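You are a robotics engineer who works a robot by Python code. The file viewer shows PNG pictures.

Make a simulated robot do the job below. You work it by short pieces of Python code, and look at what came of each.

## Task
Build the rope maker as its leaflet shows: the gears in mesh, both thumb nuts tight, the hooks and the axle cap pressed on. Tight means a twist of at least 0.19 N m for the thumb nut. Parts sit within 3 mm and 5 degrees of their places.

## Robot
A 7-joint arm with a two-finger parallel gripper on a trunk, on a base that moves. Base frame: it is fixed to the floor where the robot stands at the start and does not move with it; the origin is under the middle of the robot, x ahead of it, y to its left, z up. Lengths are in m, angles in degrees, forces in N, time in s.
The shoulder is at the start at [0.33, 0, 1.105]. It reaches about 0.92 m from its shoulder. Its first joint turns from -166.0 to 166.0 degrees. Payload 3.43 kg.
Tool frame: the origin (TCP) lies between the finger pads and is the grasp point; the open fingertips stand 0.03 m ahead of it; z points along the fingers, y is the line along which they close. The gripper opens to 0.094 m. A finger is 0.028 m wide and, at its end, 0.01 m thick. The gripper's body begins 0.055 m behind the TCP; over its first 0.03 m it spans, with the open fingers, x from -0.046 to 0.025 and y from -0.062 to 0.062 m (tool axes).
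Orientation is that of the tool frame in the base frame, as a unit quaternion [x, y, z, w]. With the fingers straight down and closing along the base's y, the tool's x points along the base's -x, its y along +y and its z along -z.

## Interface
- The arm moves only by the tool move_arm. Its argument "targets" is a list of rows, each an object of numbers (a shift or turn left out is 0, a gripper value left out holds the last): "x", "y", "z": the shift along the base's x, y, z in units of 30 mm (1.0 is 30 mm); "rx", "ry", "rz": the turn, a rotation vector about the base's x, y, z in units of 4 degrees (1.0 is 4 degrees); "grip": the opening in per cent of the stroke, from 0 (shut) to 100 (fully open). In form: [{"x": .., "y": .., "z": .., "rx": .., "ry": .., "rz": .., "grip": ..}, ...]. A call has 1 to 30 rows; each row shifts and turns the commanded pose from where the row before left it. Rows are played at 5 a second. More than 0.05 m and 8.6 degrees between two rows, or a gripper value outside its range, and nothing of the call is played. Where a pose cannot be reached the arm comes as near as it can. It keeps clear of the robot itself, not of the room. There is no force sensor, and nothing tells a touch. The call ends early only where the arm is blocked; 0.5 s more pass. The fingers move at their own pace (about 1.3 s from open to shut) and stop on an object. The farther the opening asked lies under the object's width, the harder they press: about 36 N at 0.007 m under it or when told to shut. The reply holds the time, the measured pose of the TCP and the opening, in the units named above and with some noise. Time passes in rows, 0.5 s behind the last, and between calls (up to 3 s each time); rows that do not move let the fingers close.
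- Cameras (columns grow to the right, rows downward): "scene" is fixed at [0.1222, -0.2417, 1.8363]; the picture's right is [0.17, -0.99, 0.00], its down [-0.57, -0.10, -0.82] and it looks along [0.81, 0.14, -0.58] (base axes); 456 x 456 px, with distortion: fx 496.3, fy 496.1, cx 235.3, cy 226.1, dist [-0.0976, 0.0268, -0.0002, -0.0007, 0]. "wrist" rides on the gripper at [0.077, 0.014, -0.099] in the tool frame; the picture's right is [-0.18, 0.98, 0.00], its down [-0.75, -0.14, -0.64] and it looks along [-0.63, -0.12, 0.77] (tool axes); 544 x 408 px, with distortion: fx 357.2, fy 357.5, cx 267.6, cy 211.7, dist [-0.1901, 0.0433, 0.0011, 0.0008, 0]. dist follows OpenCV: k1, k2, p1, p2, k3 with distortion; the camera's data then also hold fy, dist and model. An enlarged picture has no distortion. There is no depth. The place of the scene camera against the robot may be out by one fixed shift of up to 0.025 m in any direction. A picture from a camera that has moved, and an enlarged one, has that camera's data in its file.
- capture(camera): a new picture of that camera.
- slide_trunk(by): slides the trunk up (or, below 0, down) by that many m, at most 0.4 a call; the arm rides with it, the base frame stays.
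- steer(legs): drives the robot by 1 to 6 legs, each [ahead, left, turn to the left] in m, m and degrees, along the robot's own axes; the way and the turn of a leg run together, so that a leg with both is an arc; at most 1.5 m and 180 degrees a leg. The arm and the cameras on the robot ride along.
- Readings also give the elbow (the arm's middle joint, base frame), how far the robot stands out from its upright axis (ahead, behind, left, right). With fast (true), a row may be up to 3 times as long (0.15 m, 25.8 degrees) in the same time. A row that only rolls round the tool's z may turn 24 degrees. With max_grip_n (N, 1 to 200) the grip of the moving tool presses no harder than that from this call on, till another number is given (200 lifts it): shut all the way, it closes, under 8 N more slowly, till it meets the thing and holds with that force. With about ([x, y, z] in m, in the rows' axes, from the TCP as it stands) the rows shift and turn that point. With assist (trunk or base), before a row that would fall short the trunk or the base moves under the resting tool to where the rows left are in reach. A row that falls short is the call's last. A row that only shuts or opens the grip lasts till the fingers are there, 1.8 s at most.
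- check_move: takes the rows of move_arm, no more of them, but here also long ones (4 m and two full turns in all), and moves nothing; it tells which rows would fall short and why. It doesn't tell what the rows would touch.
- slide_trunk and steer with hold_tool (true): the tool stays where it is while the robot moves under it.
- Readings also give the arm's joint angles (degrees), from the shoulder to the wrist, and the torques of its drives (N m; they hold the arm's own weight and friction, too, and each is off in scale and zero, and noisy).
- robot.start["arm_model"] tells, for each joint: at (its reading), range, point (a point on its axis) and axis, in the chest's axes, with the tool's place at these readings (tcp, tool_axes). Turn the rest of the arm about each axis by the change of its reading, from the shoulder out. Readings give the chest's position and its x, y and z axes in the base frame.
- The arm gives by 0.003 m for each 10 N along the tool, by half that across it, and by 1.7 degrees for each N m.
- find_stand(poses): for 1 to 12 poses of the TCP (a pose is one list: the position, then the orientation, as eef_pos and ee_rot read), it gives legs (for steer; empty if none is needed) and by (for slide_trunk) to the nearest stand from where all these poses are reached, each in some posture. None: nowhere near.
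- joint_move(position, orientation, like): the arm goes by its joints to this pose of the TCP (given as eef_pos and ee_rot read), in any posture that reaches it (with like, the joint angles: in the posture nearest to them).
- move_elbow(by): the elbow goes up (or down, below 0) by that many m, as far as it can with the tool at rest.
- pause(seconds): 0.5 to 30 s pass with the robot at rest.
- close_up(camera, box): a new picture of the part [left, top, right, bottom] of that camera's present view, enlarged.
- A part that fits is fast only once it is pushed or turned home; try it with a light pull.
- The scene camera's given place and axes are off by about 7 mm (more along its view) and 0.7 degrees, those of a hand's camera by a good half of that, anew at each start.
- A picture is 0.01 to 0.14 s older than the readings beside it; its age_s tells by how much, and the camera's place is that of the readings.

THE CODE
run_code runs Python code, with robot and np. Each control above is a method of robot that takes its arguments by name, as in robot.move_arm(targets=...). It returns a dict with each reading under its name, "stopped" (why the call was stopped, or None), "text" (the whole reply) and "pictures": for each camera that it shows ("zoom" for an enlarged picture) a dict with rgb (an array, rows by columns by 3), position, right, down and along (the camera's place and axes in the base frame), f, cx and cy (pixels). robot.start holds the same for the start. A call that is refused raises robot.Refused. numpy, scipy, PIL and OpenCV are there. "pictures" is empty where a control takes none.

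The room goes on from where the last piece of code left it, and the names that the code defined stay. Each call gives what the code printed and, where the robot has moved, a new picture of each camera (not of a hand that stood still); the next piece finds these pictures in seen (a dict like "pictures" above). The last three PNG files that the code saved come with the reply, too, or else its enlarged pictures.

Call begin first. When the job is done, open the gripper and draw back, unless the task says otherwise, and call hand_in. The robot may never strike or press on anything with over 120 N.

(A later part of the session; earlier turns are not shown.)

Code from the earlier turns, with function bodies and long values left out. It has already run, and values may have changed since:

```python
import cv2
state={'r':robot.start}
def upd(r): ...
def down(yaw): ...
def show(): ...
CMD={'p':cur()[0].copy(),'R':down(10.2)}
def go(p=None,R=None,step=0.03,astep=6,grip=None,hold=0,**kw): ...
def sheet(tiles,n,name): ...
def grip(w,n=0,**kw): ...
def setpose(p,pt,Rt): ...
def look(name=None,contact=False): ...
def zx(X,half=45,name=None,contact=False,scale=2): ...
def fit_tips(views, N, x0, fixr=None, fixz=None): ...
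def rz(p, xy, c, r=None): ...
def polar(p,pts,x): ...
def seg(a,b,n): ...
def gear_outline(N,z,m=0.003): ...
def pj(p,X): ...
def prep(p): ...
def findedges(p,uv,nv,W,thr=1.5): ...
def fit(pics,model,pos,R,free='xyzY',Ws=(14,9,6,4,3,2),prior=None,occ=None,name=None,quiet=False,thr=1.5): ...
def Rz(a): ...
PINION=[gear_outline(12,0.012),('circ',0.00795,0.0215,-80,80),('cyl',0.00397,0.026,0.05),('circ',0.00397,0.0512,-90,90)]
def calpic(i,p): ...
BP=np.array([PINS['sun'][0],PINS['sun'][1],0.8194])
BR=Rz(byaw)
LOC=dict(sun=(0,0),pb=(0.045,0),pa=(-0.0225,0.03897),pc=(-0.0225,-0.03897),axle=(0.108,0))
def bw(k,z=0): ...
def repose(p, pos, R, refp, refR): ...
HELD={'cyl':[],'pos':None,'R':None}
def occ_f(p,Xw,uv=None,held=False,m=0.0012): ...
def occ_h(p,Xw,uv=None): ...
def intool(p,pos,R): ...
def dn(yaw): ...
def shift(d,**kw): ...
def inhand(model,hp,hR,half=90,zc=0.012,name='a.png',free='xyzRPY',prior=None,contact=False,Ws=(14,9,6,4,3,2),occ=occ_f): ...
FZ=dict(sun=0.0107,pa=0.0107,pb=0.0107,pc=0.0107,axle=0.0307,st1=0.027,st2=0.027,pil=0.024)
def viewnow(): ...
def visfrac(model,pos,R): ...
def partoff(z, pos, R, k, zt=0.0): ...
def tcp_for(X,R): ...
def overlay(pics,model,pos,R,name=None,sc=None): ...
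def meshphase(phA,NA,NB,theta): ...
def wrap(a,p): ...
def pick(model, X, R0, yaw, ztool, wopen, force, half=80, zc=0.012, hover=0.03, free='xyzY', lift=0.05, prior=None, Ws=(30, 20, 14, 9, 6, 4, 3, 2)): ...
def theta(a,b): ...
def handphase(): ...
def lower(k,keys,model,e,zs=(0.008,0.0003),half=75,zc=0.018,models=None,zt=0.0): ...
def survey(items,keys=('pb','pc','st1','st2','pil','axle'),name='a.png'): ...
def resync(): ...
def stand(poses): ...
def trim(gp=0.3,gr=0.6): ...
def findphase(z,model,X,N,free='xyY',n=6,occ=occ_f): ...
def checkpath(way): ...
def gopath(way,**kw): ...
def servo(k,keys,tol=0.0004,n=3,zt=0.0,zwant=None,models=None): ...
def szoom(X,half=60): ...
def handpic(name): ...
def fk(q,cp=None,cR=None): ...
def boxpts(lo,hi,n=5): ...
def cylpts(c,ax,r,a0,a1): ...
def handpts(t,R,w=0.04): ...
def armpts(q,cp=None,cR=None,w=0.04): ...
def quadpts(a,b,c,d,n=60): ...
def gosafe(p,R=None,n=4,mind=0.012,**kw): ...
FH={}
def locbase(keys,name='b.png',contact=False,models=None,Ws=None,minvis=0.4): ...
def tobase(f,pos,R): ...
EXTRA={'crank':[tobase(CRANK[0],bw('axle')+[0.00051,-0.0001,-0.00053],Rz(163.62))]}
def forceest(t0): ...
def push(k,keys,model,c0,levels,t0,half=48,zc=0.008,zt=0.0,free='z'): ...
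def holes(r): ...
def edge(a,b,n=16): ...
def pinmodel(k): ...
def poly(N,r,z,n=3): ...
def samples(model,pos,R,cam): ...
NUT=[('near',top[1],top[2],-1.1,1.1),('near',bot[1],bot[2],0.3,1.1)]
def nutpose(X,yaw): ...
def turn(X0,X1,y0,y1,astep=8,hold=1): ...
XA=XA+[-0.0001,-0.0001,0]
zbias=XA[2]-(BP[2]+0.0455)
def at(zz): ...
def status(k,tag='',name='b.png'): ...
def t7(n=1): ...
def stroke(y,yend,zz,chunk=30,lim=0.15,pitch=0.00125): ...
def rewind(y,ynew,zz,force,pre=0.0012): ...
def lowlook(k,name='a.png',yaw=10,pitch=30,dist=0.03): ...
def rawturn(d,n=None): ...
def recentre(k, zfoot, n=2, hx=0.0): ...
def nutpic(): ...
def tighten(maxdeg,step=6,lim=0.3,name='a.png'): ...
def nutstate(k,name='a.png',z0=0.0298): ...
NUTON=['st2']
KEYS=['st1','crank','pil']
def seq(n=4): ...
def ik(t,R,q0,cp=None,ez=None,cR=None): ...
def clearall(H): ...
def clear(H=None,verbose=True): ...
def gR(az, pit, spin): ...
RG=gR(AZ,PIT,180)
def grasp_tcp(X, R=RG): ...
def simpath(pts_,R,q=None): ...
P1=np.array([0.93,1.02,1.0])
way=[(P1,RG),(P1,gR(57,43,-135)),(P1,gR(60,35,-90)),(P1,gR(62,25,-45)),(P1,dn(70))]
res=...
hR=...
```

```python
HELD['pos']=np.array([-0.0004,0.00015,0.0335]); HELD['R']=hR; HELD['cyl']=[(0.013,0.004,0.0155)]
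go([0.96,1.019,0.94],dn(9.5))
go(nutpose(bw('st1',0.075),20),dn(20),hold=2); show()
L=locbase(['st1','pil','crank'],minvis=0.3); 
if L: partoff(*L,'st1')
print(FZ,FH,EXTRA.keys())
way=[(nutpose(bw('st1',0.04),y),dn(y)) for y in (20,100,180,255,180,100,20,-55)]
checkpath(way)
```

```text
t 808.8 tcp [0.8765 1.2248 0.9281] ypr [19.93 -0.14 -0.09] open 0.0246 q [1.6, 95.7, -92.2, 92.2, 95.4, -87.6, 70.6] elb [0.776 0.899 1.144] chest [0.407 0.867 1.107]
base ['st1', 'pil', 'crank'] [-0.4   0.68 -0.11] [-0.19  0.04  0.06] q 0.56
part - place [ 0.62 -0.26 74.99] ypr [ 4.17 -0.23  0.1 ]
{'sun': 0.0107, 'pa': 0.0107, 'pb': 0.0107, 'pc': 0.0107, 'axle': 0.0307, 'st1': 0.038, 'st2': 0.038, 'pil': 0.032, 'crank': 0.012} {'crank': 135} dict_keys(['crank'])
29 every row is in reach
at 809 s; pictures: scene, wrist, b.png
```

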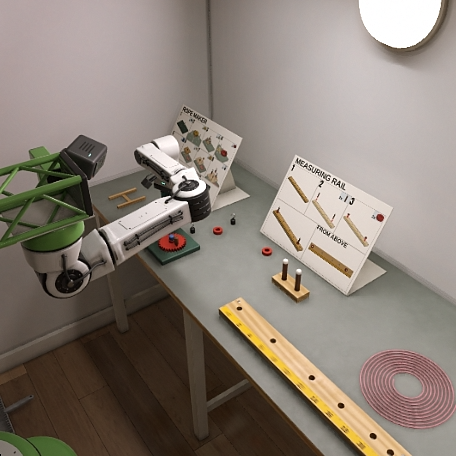

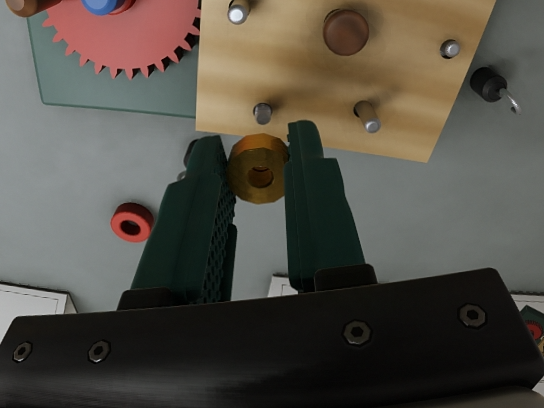

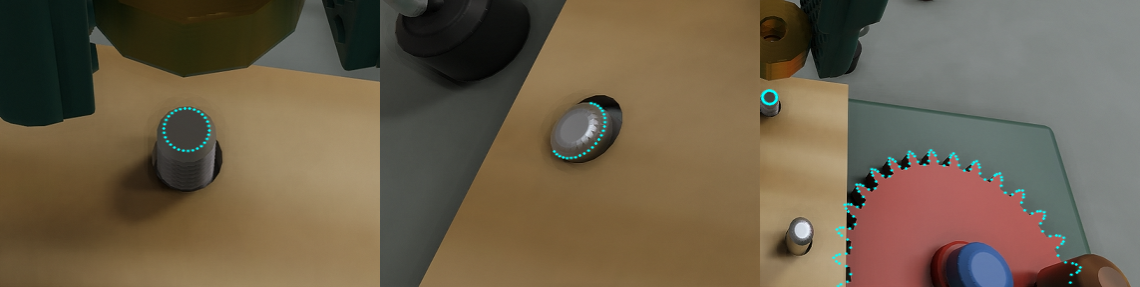

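```python
KEYS=['st1','crank','pil']
y=40
go(nutpose(bw('st1',0.06),y),dn(y),step=0.01); go(nutpose(bw('st1',0.047),y),dn(y),step=0.006,hold=2)
res=servo('st1',KEYS,zwant=0.046,n=4); print(res); show()
```

```text
base ['pil'] [ 0.31 -0.17  2.21] [ 0. -0. -0.] q 0.96
part - place [-0.19  0.4  44.89] ypr [23.84  0.11  0.2 ]
base ['pil'] [-0.21 -0.25  1.81] [ 0. -0. -0.] q 0.96
part - place [ 1.03 -0.01 45.45] ypr [24.   -0.03  0.13]
base ['pil'] [-0.21 -0.33  1.56] [ 0. -0. -0.] q 0.92
part - place [-0.05 -0.22 47.56] ypr [23.99  0.05  0.11]
(array([-0.0001, -0.0002,  0.0476]), array([23.9944,  0.049 ,  0.1101]))
t 812.2 tcp [0.876  1.2242 0.9009] ypr [39.84  0.    0.  ] open 0.0246 q [1.7, 93.0, -93.4, 92.4, 92.8, -86.5, 50.9] elb [0.779 0.894 1.126] chest [0.407 0.866 1.107]
at 812 s; pictures: scene, wrist, b.png
```

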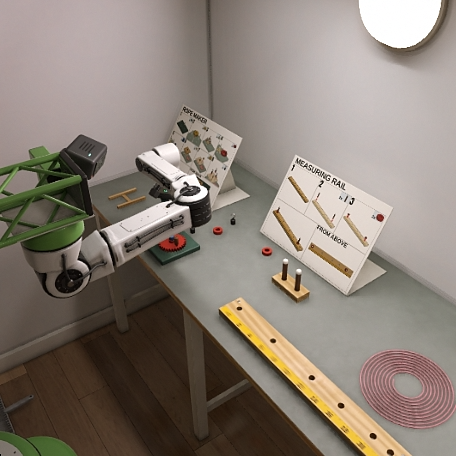

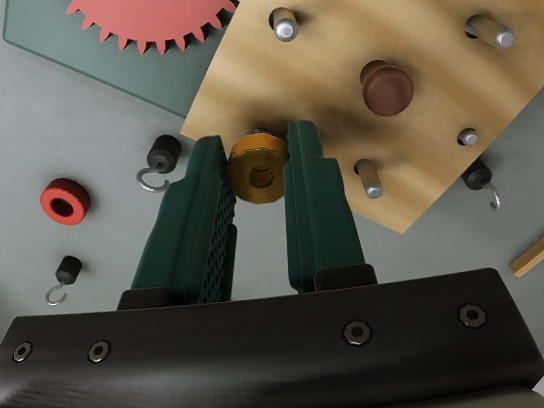

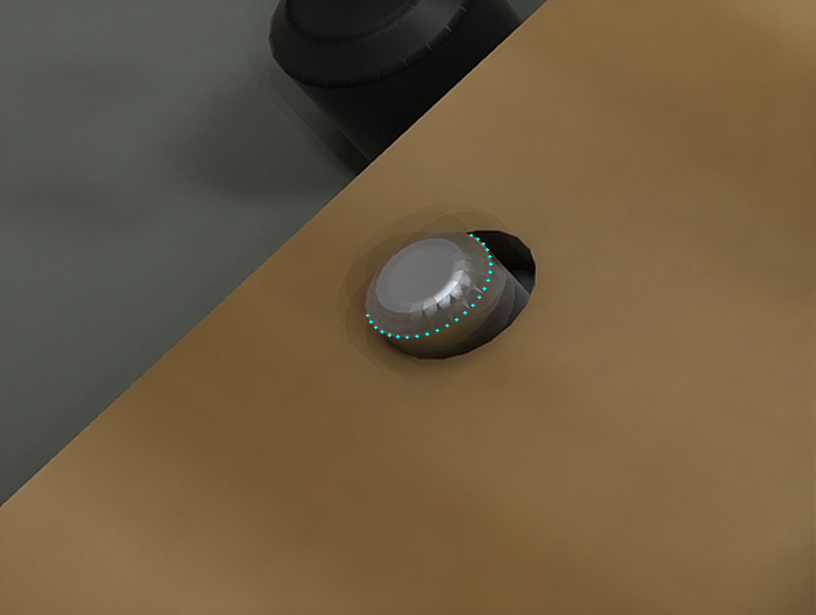

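```python
print(PINION[-4:])
tiles=[]
for k in ['pa','pb','pc']:
    z=zx(bw(k,0.044),34); tiles.append(z['rgb'][::-1,::-1])
z=zx(bw('sun',0.044),50); tiles.append(z['rgb'][::-1,::-1])
sheet([cv2.resize(t,(544,408)) for t in tiles],2,'a.png')
```

```text
[('pts', array([[ 0.0159, -0.002 ,  0.012 ],
       [ 0.0185, -0.0015,  0.012 ],
       [ 0.0196, -0.001 ,  0.012 ],
       [ 0.0159,  0.002 ,  0.012 ],
       [ 0.0185,  0.0015,  0.012 ],
       [ 0.0196,  0.001 ,  0.012 ],
       [ 0.0207,  0.    ,  0.012 ],
       [ 0.0139,  0.0037,  0.012 ],
       [ 0.0148,  0.0062,  0.012 ],
       [ 0.0168,  0.0079,  0.012 ],
       [ 0.0175,  0.0089,  0.012 ],
       [ 0.0128,  0.0097,  0.012 ],
       [ 0.0153,  0.0105,  0.012 ],
       [ 0.0165,  0.0107,  0.012 ],
       [ 0.0179,  0.0103,  0.012 ],
       [ 0.0102,  0.0102,  0.012 ],
       [ 0.0097,  0.0128,  0.012 ],
       [ 0.0105,  0.0153,  0.012 ],
       [ 0.0107,  0.0165,  0.012 ],
       [ 0.0062,  0.0148,  0.012 ],
       [ 0.0079,  0.0168,  0.012 ],
       [ 0.0089,  0.0175,  0.012 ],
       [ 0.0104,  0.0179,  0.012 ],
       [ 0.0037,  0.0139,  0.012 ],
       [ 0.002 ,  0.0159,  0.012 ],
       [ 0.0015,  0.0185,  0.012 ],
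       [ 0.001 ,  0.0196,  0.012 ],
       [-0.002 ,  0.0159,  0.012 ],
       [-0.0015,  0.0185,  0.012 ],
       [-0.001 ,  0.0196,  0.012 ],
       [ 0.    ,  0.0207,  0.012 ],
       [-0.0037,  0.0139,  0.012 ],
       [-0.0062,  0.0148,  0.012 ],
       [-0.0079,  0.0168,  0.012 ],
       [-0.0089,  0.0175,  0.012 ],
       [-0.0097,  0.0128,  0.012 ],
       [-0.0105,  0.0153,  0.012 ],
       [-0.0107,  0.0165,  0.012 ],
       [-0.0103,  0.0179,  0.012 ],
       [-0.0102,  0.0102,  0.012 ],
       [-0.0128,  0.0097,  0.012 ],
       [-0.0153,  0.0105,  0.012 ],
       [-0.0165,  0.0107,  0.012 ],
       [-0.0148,  0.0062,  0.012 ],
       [-0.0168,  0.0079,  0.012 ],
       [-0.0175,  0.0089,  0.012 ],
       [-0.0179,  0.0103,  0.012 ],
       [-0.0139,  0.0037,  0.012 ],
       [-0.0159,  0.002 ,  0.012 ],
       [-0.0185,  0.0015,  0.012 ],
       [-0.0196,  0.001 ,  0.012 ],
       [-0.0159, -0.002 ,  0.012 ],
       [-0.0185, -0.0015,  0.012 ],
       [-0.0196, -0.001 ,  0.012 ],
       [-0.0207,  0.    ,  0.012 ],
       [-0.0139, -0.0037,  0.012 ],
       [-0.0148, -0.0062,  0.012 ],
       [-0.0168, -0.0079,  0.012 ],
       [-0.0175, -0.0089,  0.012 ],
       [-0.0128, -0.0097,  0.012 ],
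       [-0.0153, -0.0105,  0.012 ],
       [-0.0165, -0.0107,  0.012 ],
       [-0.0179, -0.0103,  0.012 ],
       [-0.0102, -0.0102,  0.012 ],
       [-0.0097, -0.0128,  0.012 ],
       [-0.0105, -0.0153,  0.012 ],
       [-0.0107, -0.0165,  0.012 ],
       [-0.0062, -0.0148,  0.012 ],
       [-0.0079, -0.0168,  0.012 ],
       [-0.0089, -0.0175,  0.012 ],
       [-0.0104, -0.0179,  0.012 ],
       [-0.0037, -0.0139,  0.012 ],
       [-0.002 , -0.0159,  0.012 ],
       [-0.0015, -0.0185,  0.012 ],
       [-0.001 , -0.0196,  0.012 ],
       [ 0.002 , -0.0159,  0.012 ],
       [ 0.0015, -0.0185,  0.012 ],
       [ 0.001 , -0.0196,  0.012 ],
       [-0.    , -0.0207,  0.012 ],
       [ 0.0037, -0.0139,  0.012 ],
       [ 0.0062, -0.0148,  0.012 ],
       [ 0.0079, -0.0168,  0.012 ],
       [ 0.0089, -0.0175,  0.012 ],
       [ 0.0097, -0.0128,  0.012 ],
       [ 0.0105, -0.0153,  0.012 ],
       [ 0.0107, -0.0165,  0.012 ],
       [ 0.0104, -0.0179,  0.012 ],
       [ 0.0102, -0.0102,  0.012 ],
       [ 0.0128, -0.0097,  0.012 ],
       [ 0.0153, -0.0105,  0.012 ],
       [ 0.0165, -0.0107,  0.012 ],
       [ 0.0148, -0.0062,  0.012 ],
       [ 0.0168, -0.0079,  0.012 ],
       [ 0.0175, -0.0089,  0.012 ],
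       [ 0.0179, -0.0104,  0.012 ],
       [ 0.0139, -0.0037,  0.012 ]]), array([[ 0.9991,  0.043 ,  0.    ],
       [ 0.9167,  0.3996,  0.    ],
       [ 0.9167,  0.3996,  0.    ],
       [ 0.9991, -0.043 ,  0.    ],
       [ 0.9167, -0.3996,  0.    ],
       [ 0.9167, -0.3996,  0.    ],
       [ 0.    ,  1.    ,  0.    ],
       [-0.2588,  0.9659,  0.    ],
       [ 0.8437,  0.5368,  0.    ],
       [ 0.594 ,  0.8044,  0.    ],
       [ 0.594 ,  0.8044,  0.    ],
       [ 0.8867,  0.4623,  0.    ],
       [ 0.9937,  0.1122,  0.    ],
       [ 0.9937,  0.1122,  0.    ],
       [-0.5   ,  0.866 ,  0.    ],
       [-0.7071,  0.7071,  0.    ],
       [ 0.4623,  0.8867,  0.    ],
       [ 0.1122,  0.9937,  0.    ],
       [ 0.1122,  0.9937,  0.    ],
       [ 0.5368,  0.8437,  0.    ],
       [ 0.8044,  0.594 ,  0.    ],
       [ 0.8044,  0.594 ,  0.    ],
       [-0.866 ,  0.5   ,  0.    ],
       [-0.9659,  0.2588,  0.    ],
       [-0.043 ,  0.9991,  0.    ],
       [-0.3996,  0.9167,  0.    ],
       [-0.3996,  0.9167,  0.    ],
       [ 0.043 ,  0.9991,  0.    ],
       [ 0.3996,  0.9167,  0.    ],
       [ 0.3996,  0.9167,  0.    ],
       [-1.    ,  0.    ,  0.    ],
       [-0.9659, -0.2588,  0.    ],
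       [-0.5368,  0.8437,  0.    ],
       [-0.8044,  0.594 ,  0.    ],
       [-0.8044,  0.594 ,  0.    ],
       [-0.4623,  0.8867,  0.    ],
       [-0.1122,  0.9937,  0.    ],
       [-0.1122,  0.9937,  0.    ],
       [-0.866 , -0.5   ,  0.    ],
       [-0.7071, -0.7071,  0.    ],
       [-0.8867,  0.4623,  0.    ],
       [-0.9937,  0.1122,  0.    ],
       [-0.9937,  0.1122,  0.    ],
       [-0.8437,  0.5368,  0.    ],
       [-0.594 ,  0.8044,  0.    ],
       [-0.594 ,  0.8044,  0.    ],
       [-0.5   , -0.866 ,  0.    ],
       [-0.2588, -0.9659,  0.    ],
       [-0.9991, -0.043 ,  0.    ],
       [-0.9167, -0.3996,  0.    ],
       [-0.9167, -0.3996,  0.    ],
       [-0.9991,  0.043 ,  0.    ],
       [-0.9167,  0.3996,  0.    ],
       [-0.9167,  0.3996,  0.    ],
       [-0.    , -1.    ,  0.    ],
       [ 0.2588, -0.9659,  0.    ],
       [-0.8437, -0.5368,  0.    ],
       [-0.594 , -0.8044,  0.    ],
       [-0.594 , -0.8044,  0.    ],
       [-0.8867, -0.4623,  0.    ],
       [-0.9937, -0.1122,  0.    ],
       [-0.9937, -0.1122,  0.    ],
       [ 0.5   , -0.866 ,  0.    ],
       [ 0.7071, -0.7071,  0.    ],
       [-0.4623, -0.8867,  0.    ],
       [-0.1122, -0.9937,  0.    ],
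       [-0.1122, -0.9937,  0.    ],
       [-0.5368, -0.8437,  0.    ],
       [-0.8044, -0.594 ,  0.    ],
       [-0.8044, -0.594 ,  0.    ],
       [ 0.866 , -0.5   ,  0.    ],
       [ 0.9659, -0.2588,  0.    ],
       [ 0.043 , -0.9991,  0.    ],
       [ 0.3996, -0.9167,  0.    ],
       [ 0.3996, -0.9167,  0.    ],
       [-0.043 , -0.9991,  0.    ],
       [-0.3996, -0.9167,  0.    ],
       [-0.3996, -0.9167,  0.    ],
       [ 1.    , -0.    ,  0.    ],
       [ 0.9659,  0.2588,  0.    ],
       [ 0.5368, -0.8437,  0.    ],
       [ 0.8044, -0.594 ,  0.    ],
       [ 0.8044, -0.594 ,  0.    ],
       [ 0.4623, -0.8867,  0.    ],
       [ 0.1122, -0.9937,  0.    ],
       [ 0.1122, -0.9937,  0.    ],
       [ 0.866 ,  0.5   ,  0.    ],
       [ 0.7071,  0.7071,  0.    ],
       [ 0.8867, -0.4623,  0.    ],
       [ 0.9937, -0.1122,  0.    ],
       [ 0.9937, -0.1122,  0.    ],
       [ 0.8437, -0.5368,  0.    ],
       [ 0.594 , -0.8044,  0.    ],
       [ 0.594 , -0.8044,  0.    ],
       [ 0.5   ,  0.866 ,  0.    ],
       [ 0.2588,  0.9659,  0.    ]])), ('circ', 0.00795, 0.0215, -80, 80), ('cyl', 0.00397, 0.026, 0.05), ('circ', 0.00397, 0.0512, -90, 90)]
at 812 s; pictures: a.png
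```

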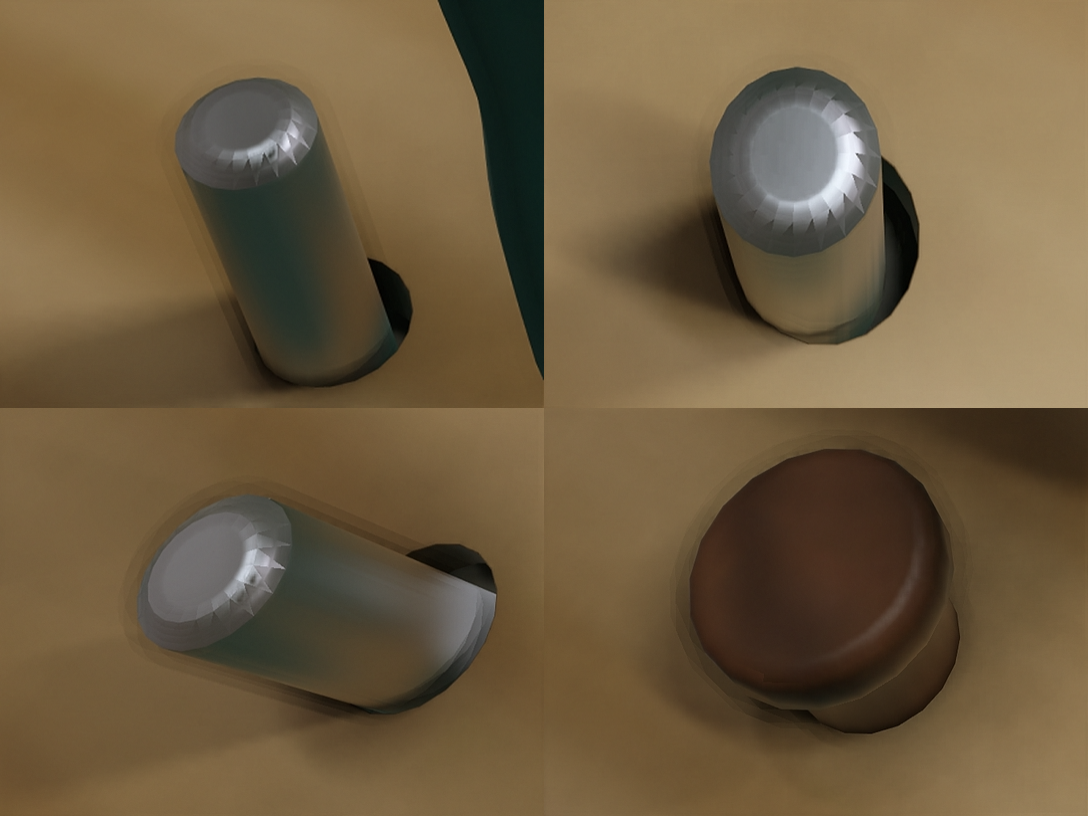

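```python
print({k:np.round(np.array(v)*1000,2) for k,v in LOC.items()})
```

```text
{'sun': array([0, 0]), 'pb': array([45.,  0.]), 'pa': array([-22.5 ,  38.97]), 'pc': array([-22.5 , -38.97]), 'axle': array([108.,   0.]), 'st1': array([28. , 48.5]), 'st2': array([ 28. , -48.5]), 'pil': array([-56.,   0.]), 'crank': array([108.,   0.])}
at 812 s; pictures: none, as the robot has not moved
```

```python
SHAFT=[('cyl',0.00397,0.036,0.05),('circ',0.00397,0.0512,-90,90,dict(n=20))]
views=[]
for y,h,dx in [(40,0.075,(0,0)),(70,0.08,(-0.01,0.0)),(5,0.085,(-0.01,0.0)),(30,0.095,(-0.03,0.01))]:
    go(nutpose(bw('st1',h)+[dx[0],dx[1],0],y),dn(y),step=0.015,hold=3)
    L=locbase(['st1','pil','crank'],minvis=0.3,name=None)
    v={}
    for k in ['pa','pb','pc']:
        if visfrac(SHAFT,bw(k),BR)>0.6: v[k]=repose(zx(bw(k,0.044),30),L[1],L[2],BP,BR)
    print(list(v)); views.append(v)
```

```text
base ['st1', 'pil'] [ 0.34  0.03 -1.45] [ 0.14 -0.01 -0.01] q 0.69
['pa', 'pb', 'pc']
base ['st1', 'pil'] [-0.81  0.18  0.58] [-0.07  0.02  0.03] q 0.83
['pb', 'pc']
base ['st1', 'pil', 'crank'] [-1.36  1.01 -0.43] [-0.16  0.03  0.12] q 0.68
['pa', 'pb']
base ['pil', 'crank'] [-0.57 -0.14 -1.54] [-0.22 -0.07 -0.09] q 0.51
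['pb', 'pc']
at 820 s; pictures: scene, wrist, 1469_zoom.png, 1470_zoom.png, 1471_zoom.png
```

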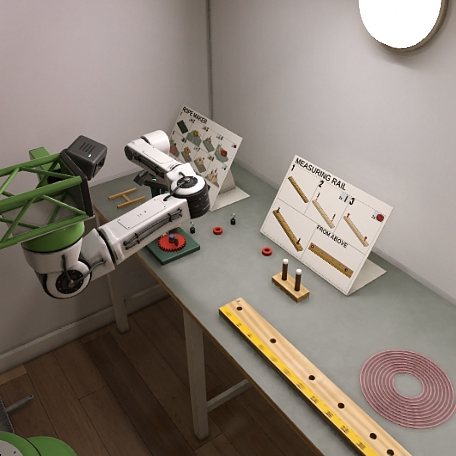

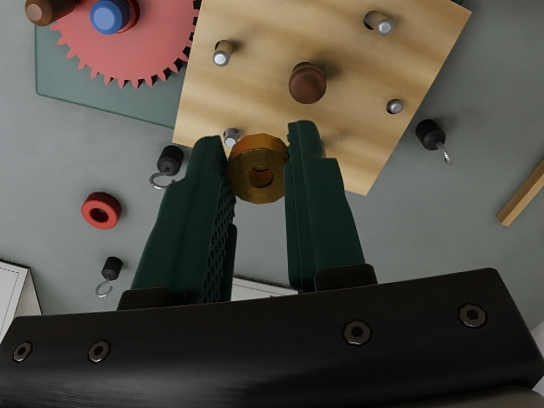

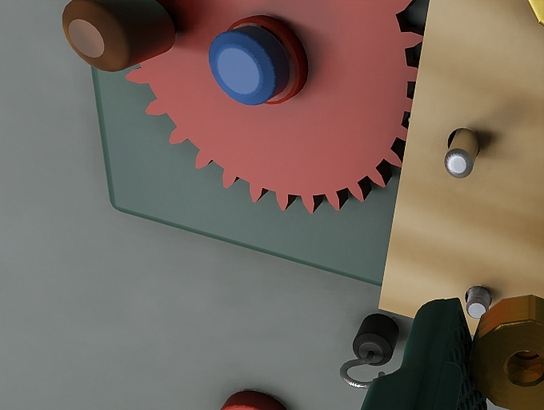

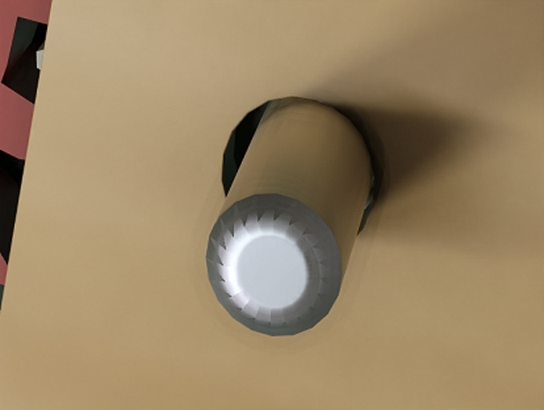

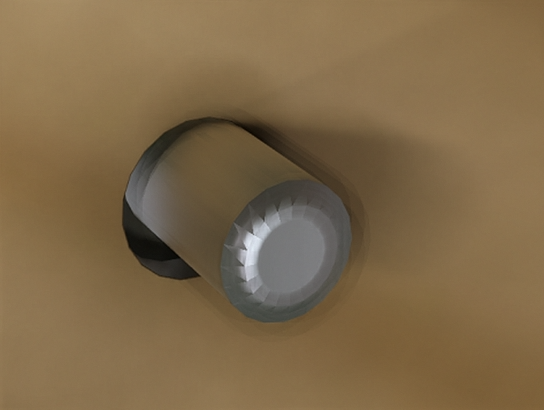

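```python
SHAFT=[('cyl',0.00397,0.038,0.05,dict(n=6)),('circ',0.00397,0.0512,-110,110,dict(n=24))]
SH={}; ims=[]
for k in ['pa','pb','pc']:
    zs=[v[k] for v in views if k in v]
    for z in zs:
        p_,R_=fit(z,SHAFT,bw(k),BR,free='xy',Ws=(30,20,14,9,6,4,3,2),quiet=True); print(k,((p_-bw(k))*1000).round(2),round(fit.q,2))
        ims+=overlay(z,SHAFT,p_,R_,sc=0.7)
    p_,R_=fit(zs,SHAFT,p_,BR,free='xyz',Ws=(14,9,6,4,3,2),quiet=True); print(' all',k,((p_-bw(k))*1000).round(2),round(fit.q*len(zs),2)); SH[k]=p_
sheet(ims,3,'a.png')
```

```text
pa [0.12 0.35 0.  ] 0.94
pa [-0.16 -0.1   0.  ] 0.94
 all pa [-0.17 -0.09  0.83] 1.33
pb [-0.43  0.48  0.  ] 0.75
pb [0.19 0.24 0.  ] 0.97
pb [0.19 0.44 0.  ] 0.97
pb [0.32 0.56 0.  ] 0.94
 all pb [0.03 0.59 0.96] 2.11
pc [-0.33  0.79  0.  ] 0.78
pc [ 0.2  -0.39  0.  ] 0.94
pc [0.2  0.41 0.  ] 1.0
 all pc [ 0.   -0.37  2.27] 1.97
at 820 s; pictures: a.png
```

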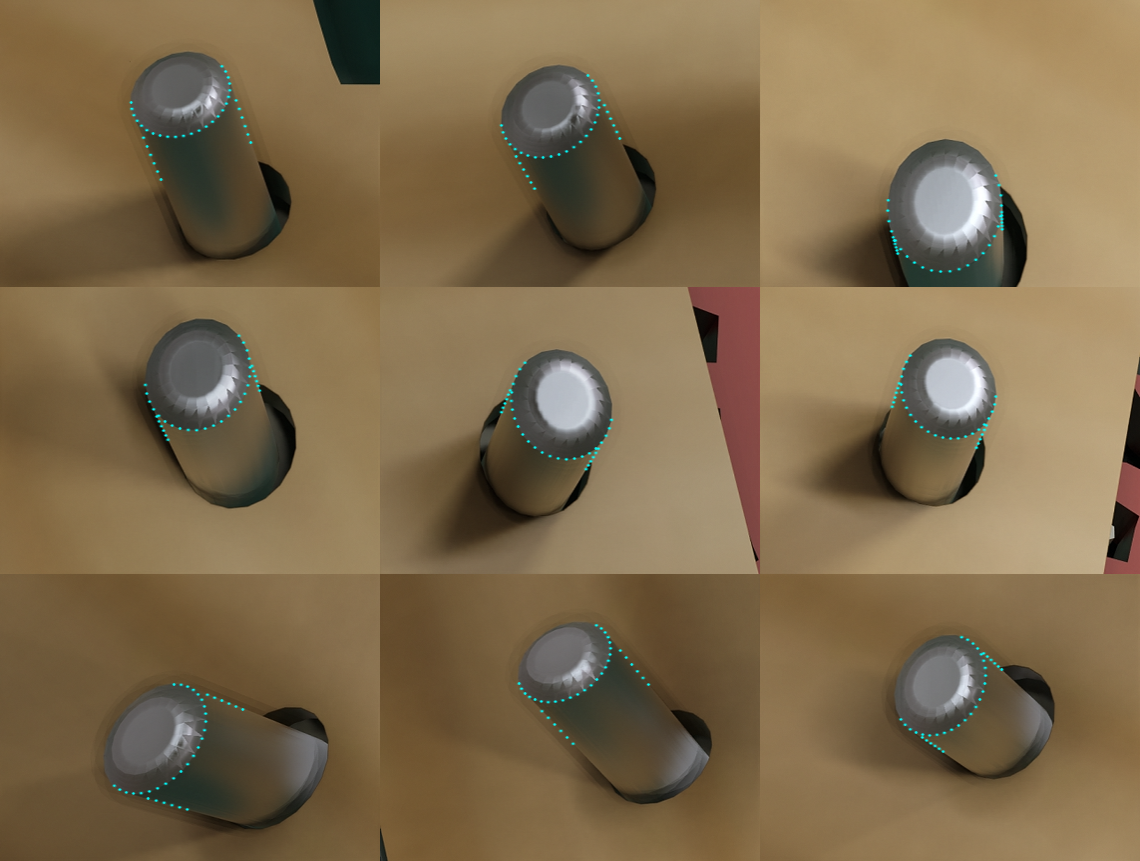

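```python
off={'pa':(0,0.1),'pb':(0.2,0.4),'pc':(0.1,0.2)}
def setshaft(k,o):
    s='s'+k[1]; c=np.array(LOC[k],float)+BR.inv().apply([o[0]/1000,o[1]/1000,0])[:2]; LOC[s]=c; FZ[s]=0.046; FH[s]=36
    EXTRA[s]=[('cyl',0.00397,0.038,0.05,dict(n=6,c=c)),('circ',0.00397,0.0512,-110,110,dict(n=24,c=c))]
for k in off: setshaft(k,off[k])
KEYS=['st1','sa','sb','sc','pil','crank']
y=30
go(nutpose(bw('st1',0.07),y),dn(y),step=0.015,hold=2); L=locbase(KEYS,minvis=0.3,name='a.png'); partoff(*L,'st1')
go(nutpose(bw('st1',0.047),y),dn(y),step=0.006,hold=2)
res=servo('st1',KEYS,zwant=0.046,n=4); print(res); show()
```

```text
base ['st1', 'sa', 'sb', 'pil', 'crank'] [-0.53  0.22 -0.74] [-0.18 -0.01  0.03] q 0.62
part - place [ 0.87 -0.22 71.29] ypr [13.89  0.02  0.08]
base ['sa', 'sb', 'pil'] [-0.4   0.79 -1.68] [-0.2   0.04  0.03] q 0.88
part - place [ 0.48 -0.66 49.07] ypr [13.89 -0.04  0.07]
base ['sa', 'sb', 'pil'] [ 0.14  0.47 -1.08] [-0.26  0.05 -0.  ] q 0.85
part - place [-0.36  0.31 46.98] ypr [13.89 -0.05  0.06]
base ['sa', 'sb', 'pil'] [ 0.25  0.32 -1.02] [-0.26  0.03 -0.03] q 0.84
part - place [-0.39  0.33 46.88] ypr [13.9  -0.03  0.08]
base ['sa', 'sb', 'pil'] [-0.87  0.55 -1.01] [-0.19  0.05 -0.02] q 0.81
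part - place [ 0.65 -0.2  45.28] ypr [13.91  0.04  0.05]
(array([0.   , 0.   , 0.047]), array([13.9125,  0.0405,  0.0508]))
t 824.5 tcp [0.8745 1.2236 0.8991] ypr [29.71 -0.03 -0.23] open 0.0246 q [1.6, 91.6, -93.5, 92.5, 91.3, -86.5, 61.3] elb [0.781 0.896 1.124] chest [0.406 0.866 1.115]
at 825 s; pictures: scene, wrist, a.png, b.png
```

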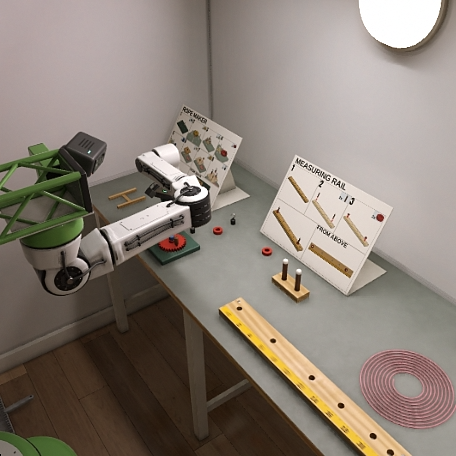

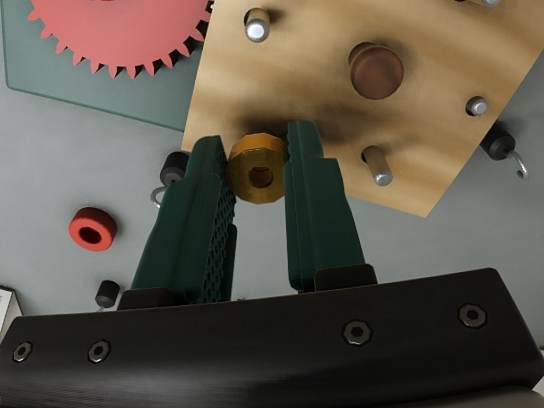

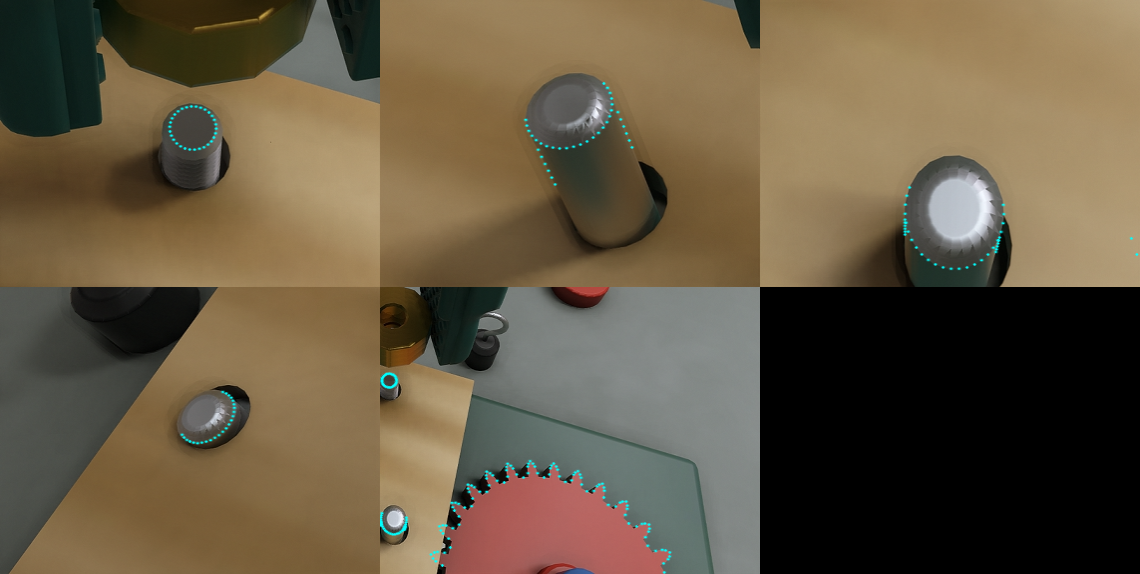

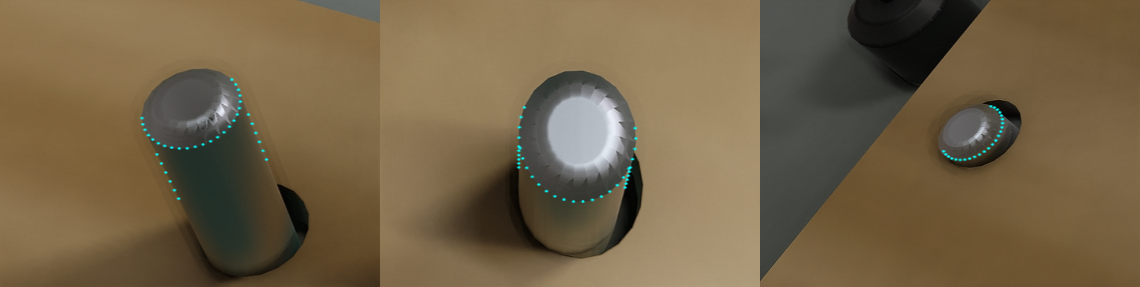

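```python
XA=CMD['p']+down(y).apply(HELD['pos']); zbias=XA[2]-BP[2]-res[0][2]; print(XA,zbias,bw('st1'))
shift([0,0,-0.003],step=0.0015,hold=1)
tt=[]
for i in range(4): upd(robot.pause(seconds=0.5)); tt.append(state['r']['joint torques'])
t0=np.mean(tt,0)
for zz in (0.041,0.038,0.035):
    go(nutpose(at(zz),y),dn(y),step=0.0015,hold=1); e=status('st1')
    if e is not None and e[2]>zz+0.0022: print('held up'); break
```

```text
[0.8761 1.2253 0.8645] -0.0019321696760550289 [0.8764 1.2248 0.8194]
base ['sa', 'sb', 'pil', 'crank'] [ 0.21 -0.86  0.61] [-0.17 -0.06 -0.09] q 0.63
part - place [-0.06  0.3  40.42] ypr [13.9   0.08  0.1 ]
>>>  aim 41.0 read 40.2 F [ 0.5  0.3 -0. ] t7 0.01 q7 61.1 open 0.0246
base ['sa', 'sb', 'pil', 'crank'] [-0.13 -0.36  0.17] [-0.2   0.02 -0.02] q 0.62
part - place [ 0.39  0.4  38.2 ] ypr [13.91  0.07  0.13]
>>>  aim 38.0 read 38.0 F [-0.   0.5 -0.1] t7 -0.02 q7 61.1 open 0.0246
base ['sa', 'sb', 'pil', 'crank'] [ 0.63  0.76 -0.2 ] [-0.17 -0.03 -0.  ] q 0.60
part - place [-0.14 -0.04 35.28] ypr [13.91  0.08  0.18]
>>>  aim 35.0 read 34.6 F [ 2.   1.9 -2.4] t7 0.1 q7 61.1 open 0.0246
at 830 s; pictures: scene, wrist, b.png
```

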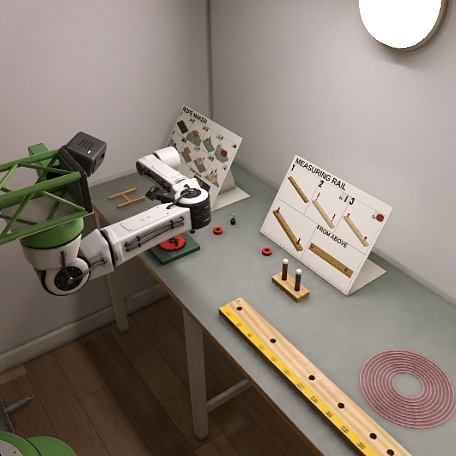

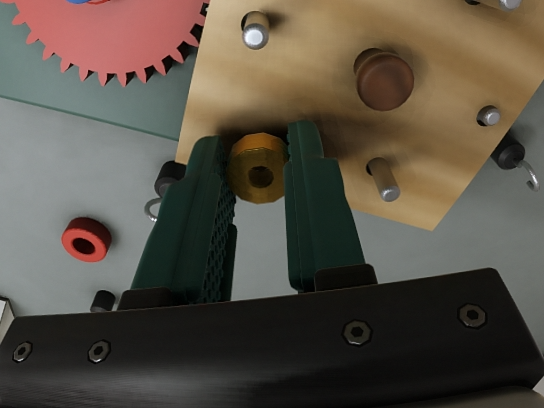

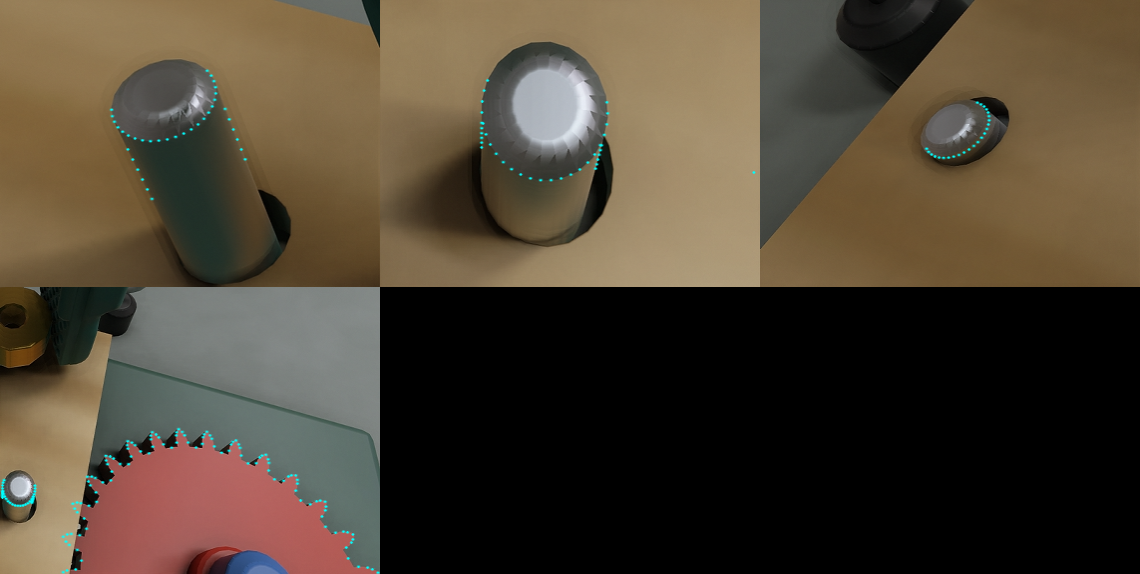

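```python
zz=0.0335
go(nutpose(at(zz),y),dn(y),step=0.0015,hold=1); e=status('st1')
y,zz,st=stroke(y,-50,zz,chunk=20); print(y,zz,st); e=status('st1')
```

```text
base ['sa', 'sb', 'pil', 'crank'] [ 0.65  0.72 -0.21] [-0.18 -0.04 -0.01] q 0.61
part - place [-0.15 -0.03 35.28] ypr [13.91  0.09  0.17]
>>>  aim 33.5 read 34.6 F [ 1.2  1.1 -3.2] t7 -0.04 q7 61.1 open 0.0246
y 10 t7 -0.02 Fz -3.3 open 0.0246 | y -10 t7 -0.01 Fz -3.3 open 0.0246 | y -30 t7 0.08 Fz -2.9 open 0.0246 | y -50 t7 0.09 Fz -2.9 open 0.0246 | 
-50 0.033222222222222236 False
base ['sa', 'sb', 'crank'] [ 0.92 -0.56 -2.5 ] [-0.34  0.3  -0.43] q 0.51
part - place [ 0.29  1.49 36.77] ypr [-65.58  -0.32   0.74]
>>>  aim 33.2 read 34.4 F [-2.3 -2.3 -2.9] t7 0.09 q7 140.7 open 0.0246
at 835 s; pictures: scene, wrist, b.png
```

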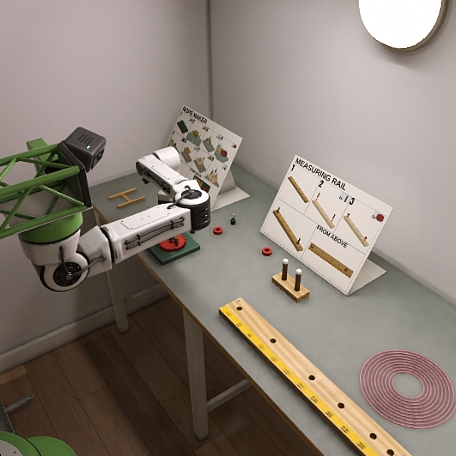

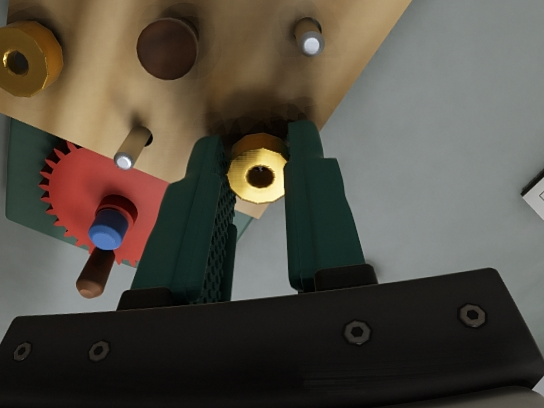

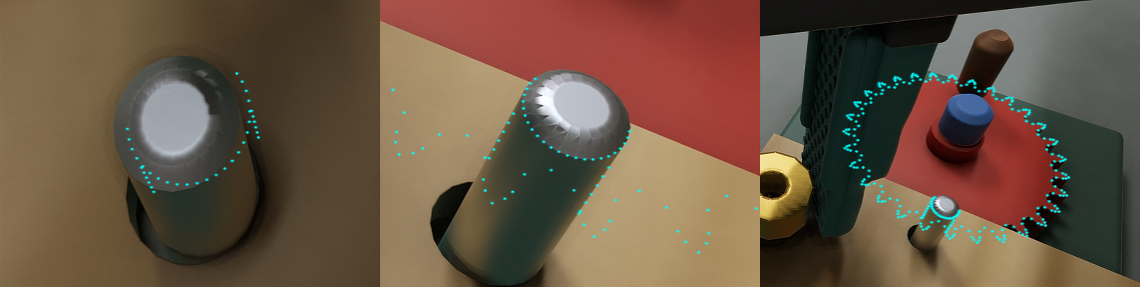

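```python
KEYS=['st1','sa','sb','sc','pil','crank']
y=rewind(y,250,zz,20); clear(); e=status('st1',name='a.png')
y,zz,st=stroke(y,30,zz,chunk=44); e=status('st1')
if not st: y,zz,st=stroke(y,-50,zz,chunk=40)
print(y,zz,st)
```

```text
opening 0.0249
[(142, 'body', 'table'), (163, 'fingers', 'rope'), (167, 'camera', 'table'), (173, 'camera', 'rope')]
base ['sa', 'sc', 'pil'] [0.   1.45 0.6 ] [-0.11 -0.05 -0.04] q 0.79
part - place [-0.41 -0.65 34.77] ypr [-126.1    -0.27    0.27]
>>>  aim 33.2 read 34.2 F [-3.1  0.8 -2.5] t7 0.1 q7 -159.5 open 0.0249
y 206 t7 0.04 Fz -2.2 open 0.0249 | y 162 t7 0.02 Fz -2.2 open 0.0249 | y 118 t7 0.06 Fz 0.0 open 0.0249 | y 74 t7 0.07 Fz 2.2 open 0.0249 | y 30 t7 0.03 Fz 2.1 open 0.0249 | 
base ['sa', 'sb', 'pil', 'crank'] [-0.09 -0.34 -0.92] [-0.19  0.05 -0.31] q 0.55
part - place [ 0.6   0.61 34.59] ypr [13.9  -0.18  0.59]
>>>  aim 32.5 read 33.4 F [-7.5 -5.9  2.1] t7 0.03 q7 59.0 open 0.0249
y -10 t7 0.02 Fz 1.0 open 0.0249 | y -50 t7 0.02 Fz 2.1 open 0.0249 | 
-50 0.03218055555555556 False
at 857 s; pictures: scene, wrist, a.png, b.png
```

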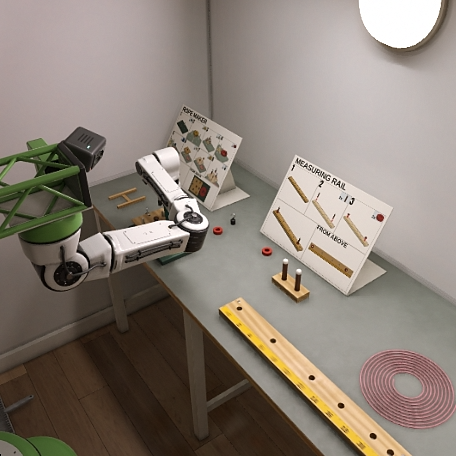

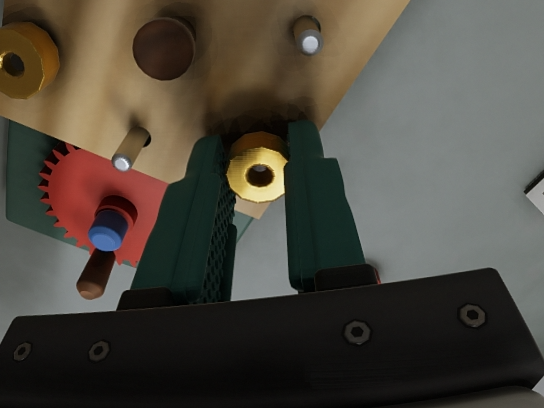

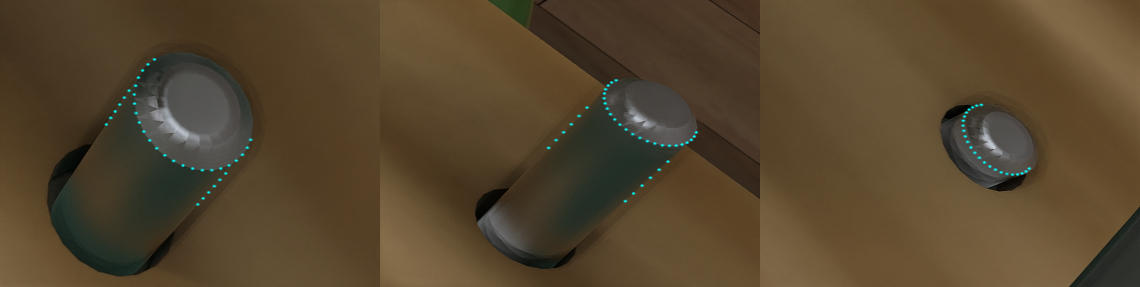

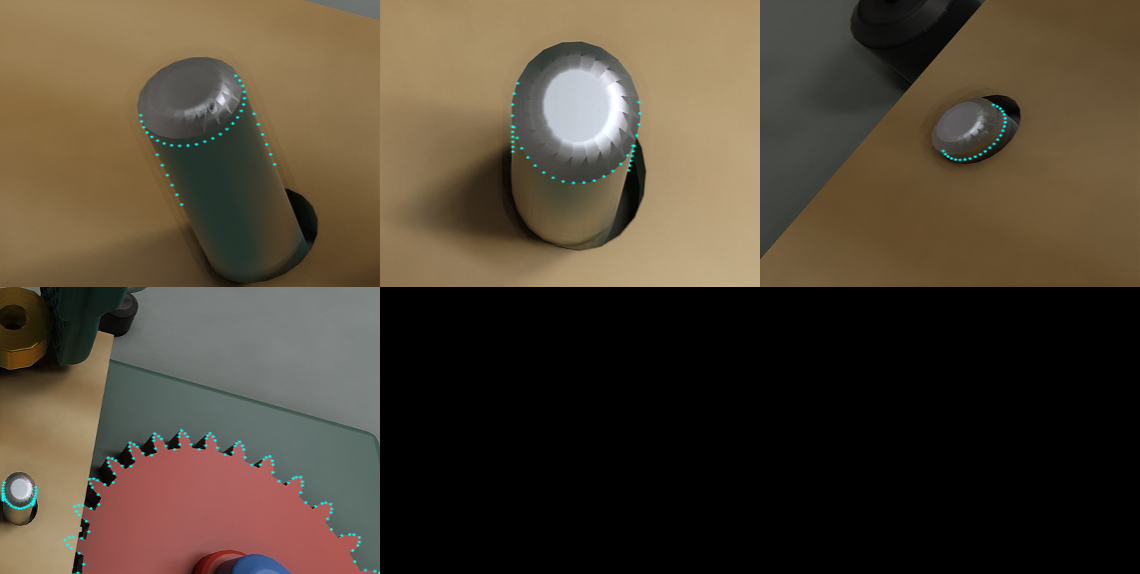

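```python
KEYS=['sa','sb','sc','pil','crank']; NUTON=['st1','st2']
def nutstate(k,name='a.png',z0=0.0298,dzs=(-0.0008,0,0.0008)):
    L=locbase(KEYS,minvis=0.3,name=None)
    z=repose(zx(bw(k,0.04),55),L[1],L[2],BP,BR); best=None
    for a in range(0,30,5):
        for dz in dzs:
            p_,R_=fit(z,NUT,bw(k,z0+dz),Rz(a),free='zY',Ws=(6,4,3,2),quiet=True,occ=occ_f)
            if best is None or fit.q>best[0]: best=(fit.q,p_,R_)
    q,p_,R_=best; ph=R_.as_euler('ZYX',degrees=True)[0]%30; print('nut',k,'foot %.2f phase %.1f q %.2f'%((p_[2]-BP[2])*1000,ph,q)); overlay(z,NUT,p_,R_,name)
    nutstate.z=p_[2]-BP[2]; nutstate.L=L; return ph
grip(0.036,1); turn(at(zz+0.001),at(zz+0.001),y,25,hold=2); y=25
ph=nutstate('st1',z0=0.0337); e,_=partoff(*nutstate.L,'st1'); print(zz+0.001)
tt=[]
for i in range(4): upd(robot.pause(seconds=0.5)); tt.append(state['r']['joint torques'])
print(forceest(t0)); t0=np.mean(tt,0)
```

```text
base ['sa', 'sb', 'pil', 'crank'] [-0.38  0.53 -0.73] [-0.23  0.    0.06] q 0.58
nut st1 foot 33.25 phase 24.1 q 0.74
part - place [ 0.36  0.05 32.92] ypr [ 8.91 -0.12 -0.1 ]
0.03318055555555556
[-4.4092 -2.5777  1.9134]
at 863 s; pictures: scene, wrist, a.png
```

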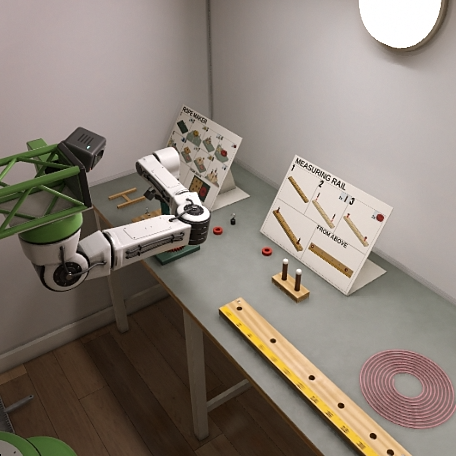

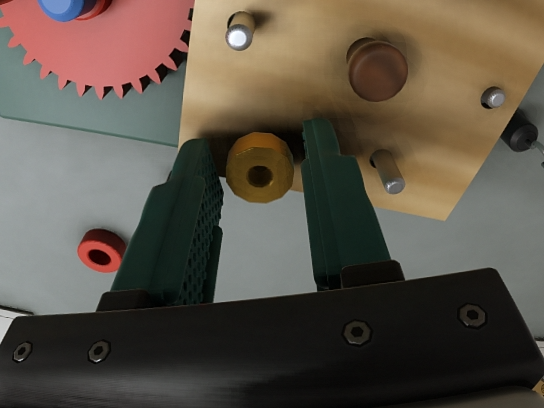

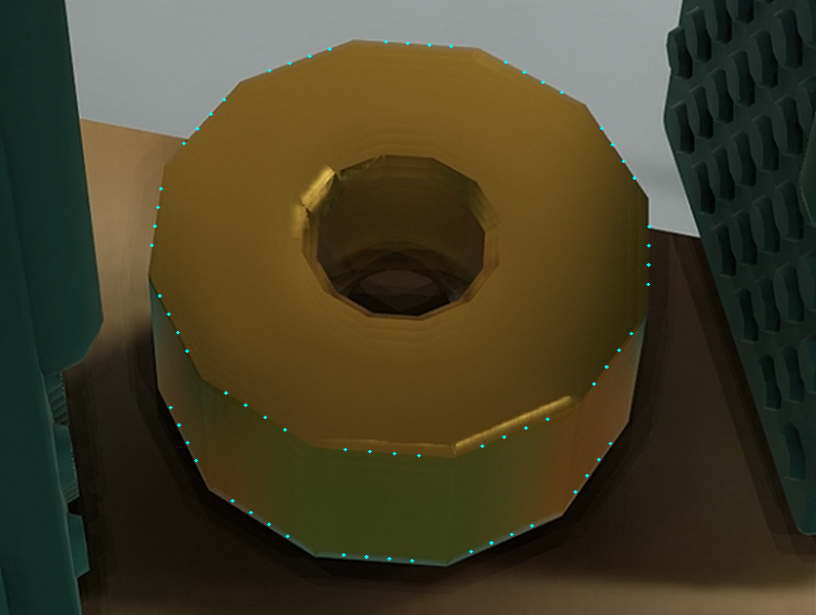

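```python
def cycle(force,yend=-50,lim=0.15,chunk=50):
    global y,zz,ph,zbias,XA,t0
    # from the measuring pose (open, yaw 25): correct the aim, swing back, grip, stroke, open, measure
    e,_=partoff(*nutstate.L,'st1'); zf=nutstate.z
    Xc=CMD['p']+down(y).apply(HELD['pos']); XA=Xc-0.5*np.array([e[0],e[1],0]); zbias=Xc[2]-BP[2]-e[2]
    ys=255-((255-(ph+15))%30); zz=zf
    turn(Xc,Xc,y,ys,hold=0); go(nutpose(at(zz+0.002),ys),dn(ys),step=0.003); go(nutpose(at(zz),ys),dn(ys),step=0.003,hold=1)
    grip(0,3,max_grip_n=force); print('start',round(ys,1),'opening',state['r']['opening'])
    zz-=0.0007; go(nutpose(at(zz),ys),dn(ys),step=0.003)
    y,zz,st=stroke(ys,yend,zz,chunk=chunk,lim=lim,pitch=0); yl=y
    grip(0.036,1); turn(at(zz),at(zz),y,25,hold=2); y=25
    ph=nutstate('st1',z0=max(0.0296,zf-0.00125*(ys-yl)/360)); print('hand turned',round(ys-yl,1),'phase if no slip',round((yl-15)%30,1),'stopped',st); return st
for i in range(2):
    if cycle(20): break
```

```text
part - place [ 0.36  0.05 32.92] ypr [ 8.91 -0.12 -0.1 ]
start 249.1 opening 0.025
y 199 t7 0.10 Fz -0.6 open 0.0250 | y 149 t7 0.03 Fz -3.2 open 0.0250 | y 99 t7 -0.04 Fz -0.9 open 0.0250 | y 49 t7 0.02 Fz 0.5 open 0.0250 | y 0 t7 0.05 Fz 1.5 open 0.0250 | y -50 t7 0.05 Fz 2.5 open 0.0250 | 
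base ['sa', 'sb', 'pil', 'crank'] [-0.36 -0.53 -0.56] [-0.12 -0.03 -0.09] q 0.60
nut st1 foot 32.62 phase 24.7 q 0.81
hand turned 299.1 phase if no slip 25 stopped False
part - place [ 0.12 -0.55 34.05] ypr [ 9.13 -0.19  0.15]
start 249.7 opening 0.0249
y 199 t7 0.07 Fz -1.6 open 0.0249 | y 149 t7 0.00 Fz -1.6 open 0.0249 | y 99 t7 0.07 Fz -2.2 open 0.0249 | y 49 t7 -0.08 Fz 0.8 open 0.0249 | y 0 t7 0.11 Fz 2.7 open 0.0249 | y -50 t7 0.07 Fz 2.7 open 0.0249 | 
base ['sa', 'sb', 'pil', 'crank'] [-0.83  0.41 -1.83] [-0.24  0.08 -0.03] q 0.52
nut st1 foot 31.52 phase 26.3 q 0.75
hand turned 299.7 phase if no slip 25 stopped False
at 910 s; pictures: scene, wrist, a.png
```

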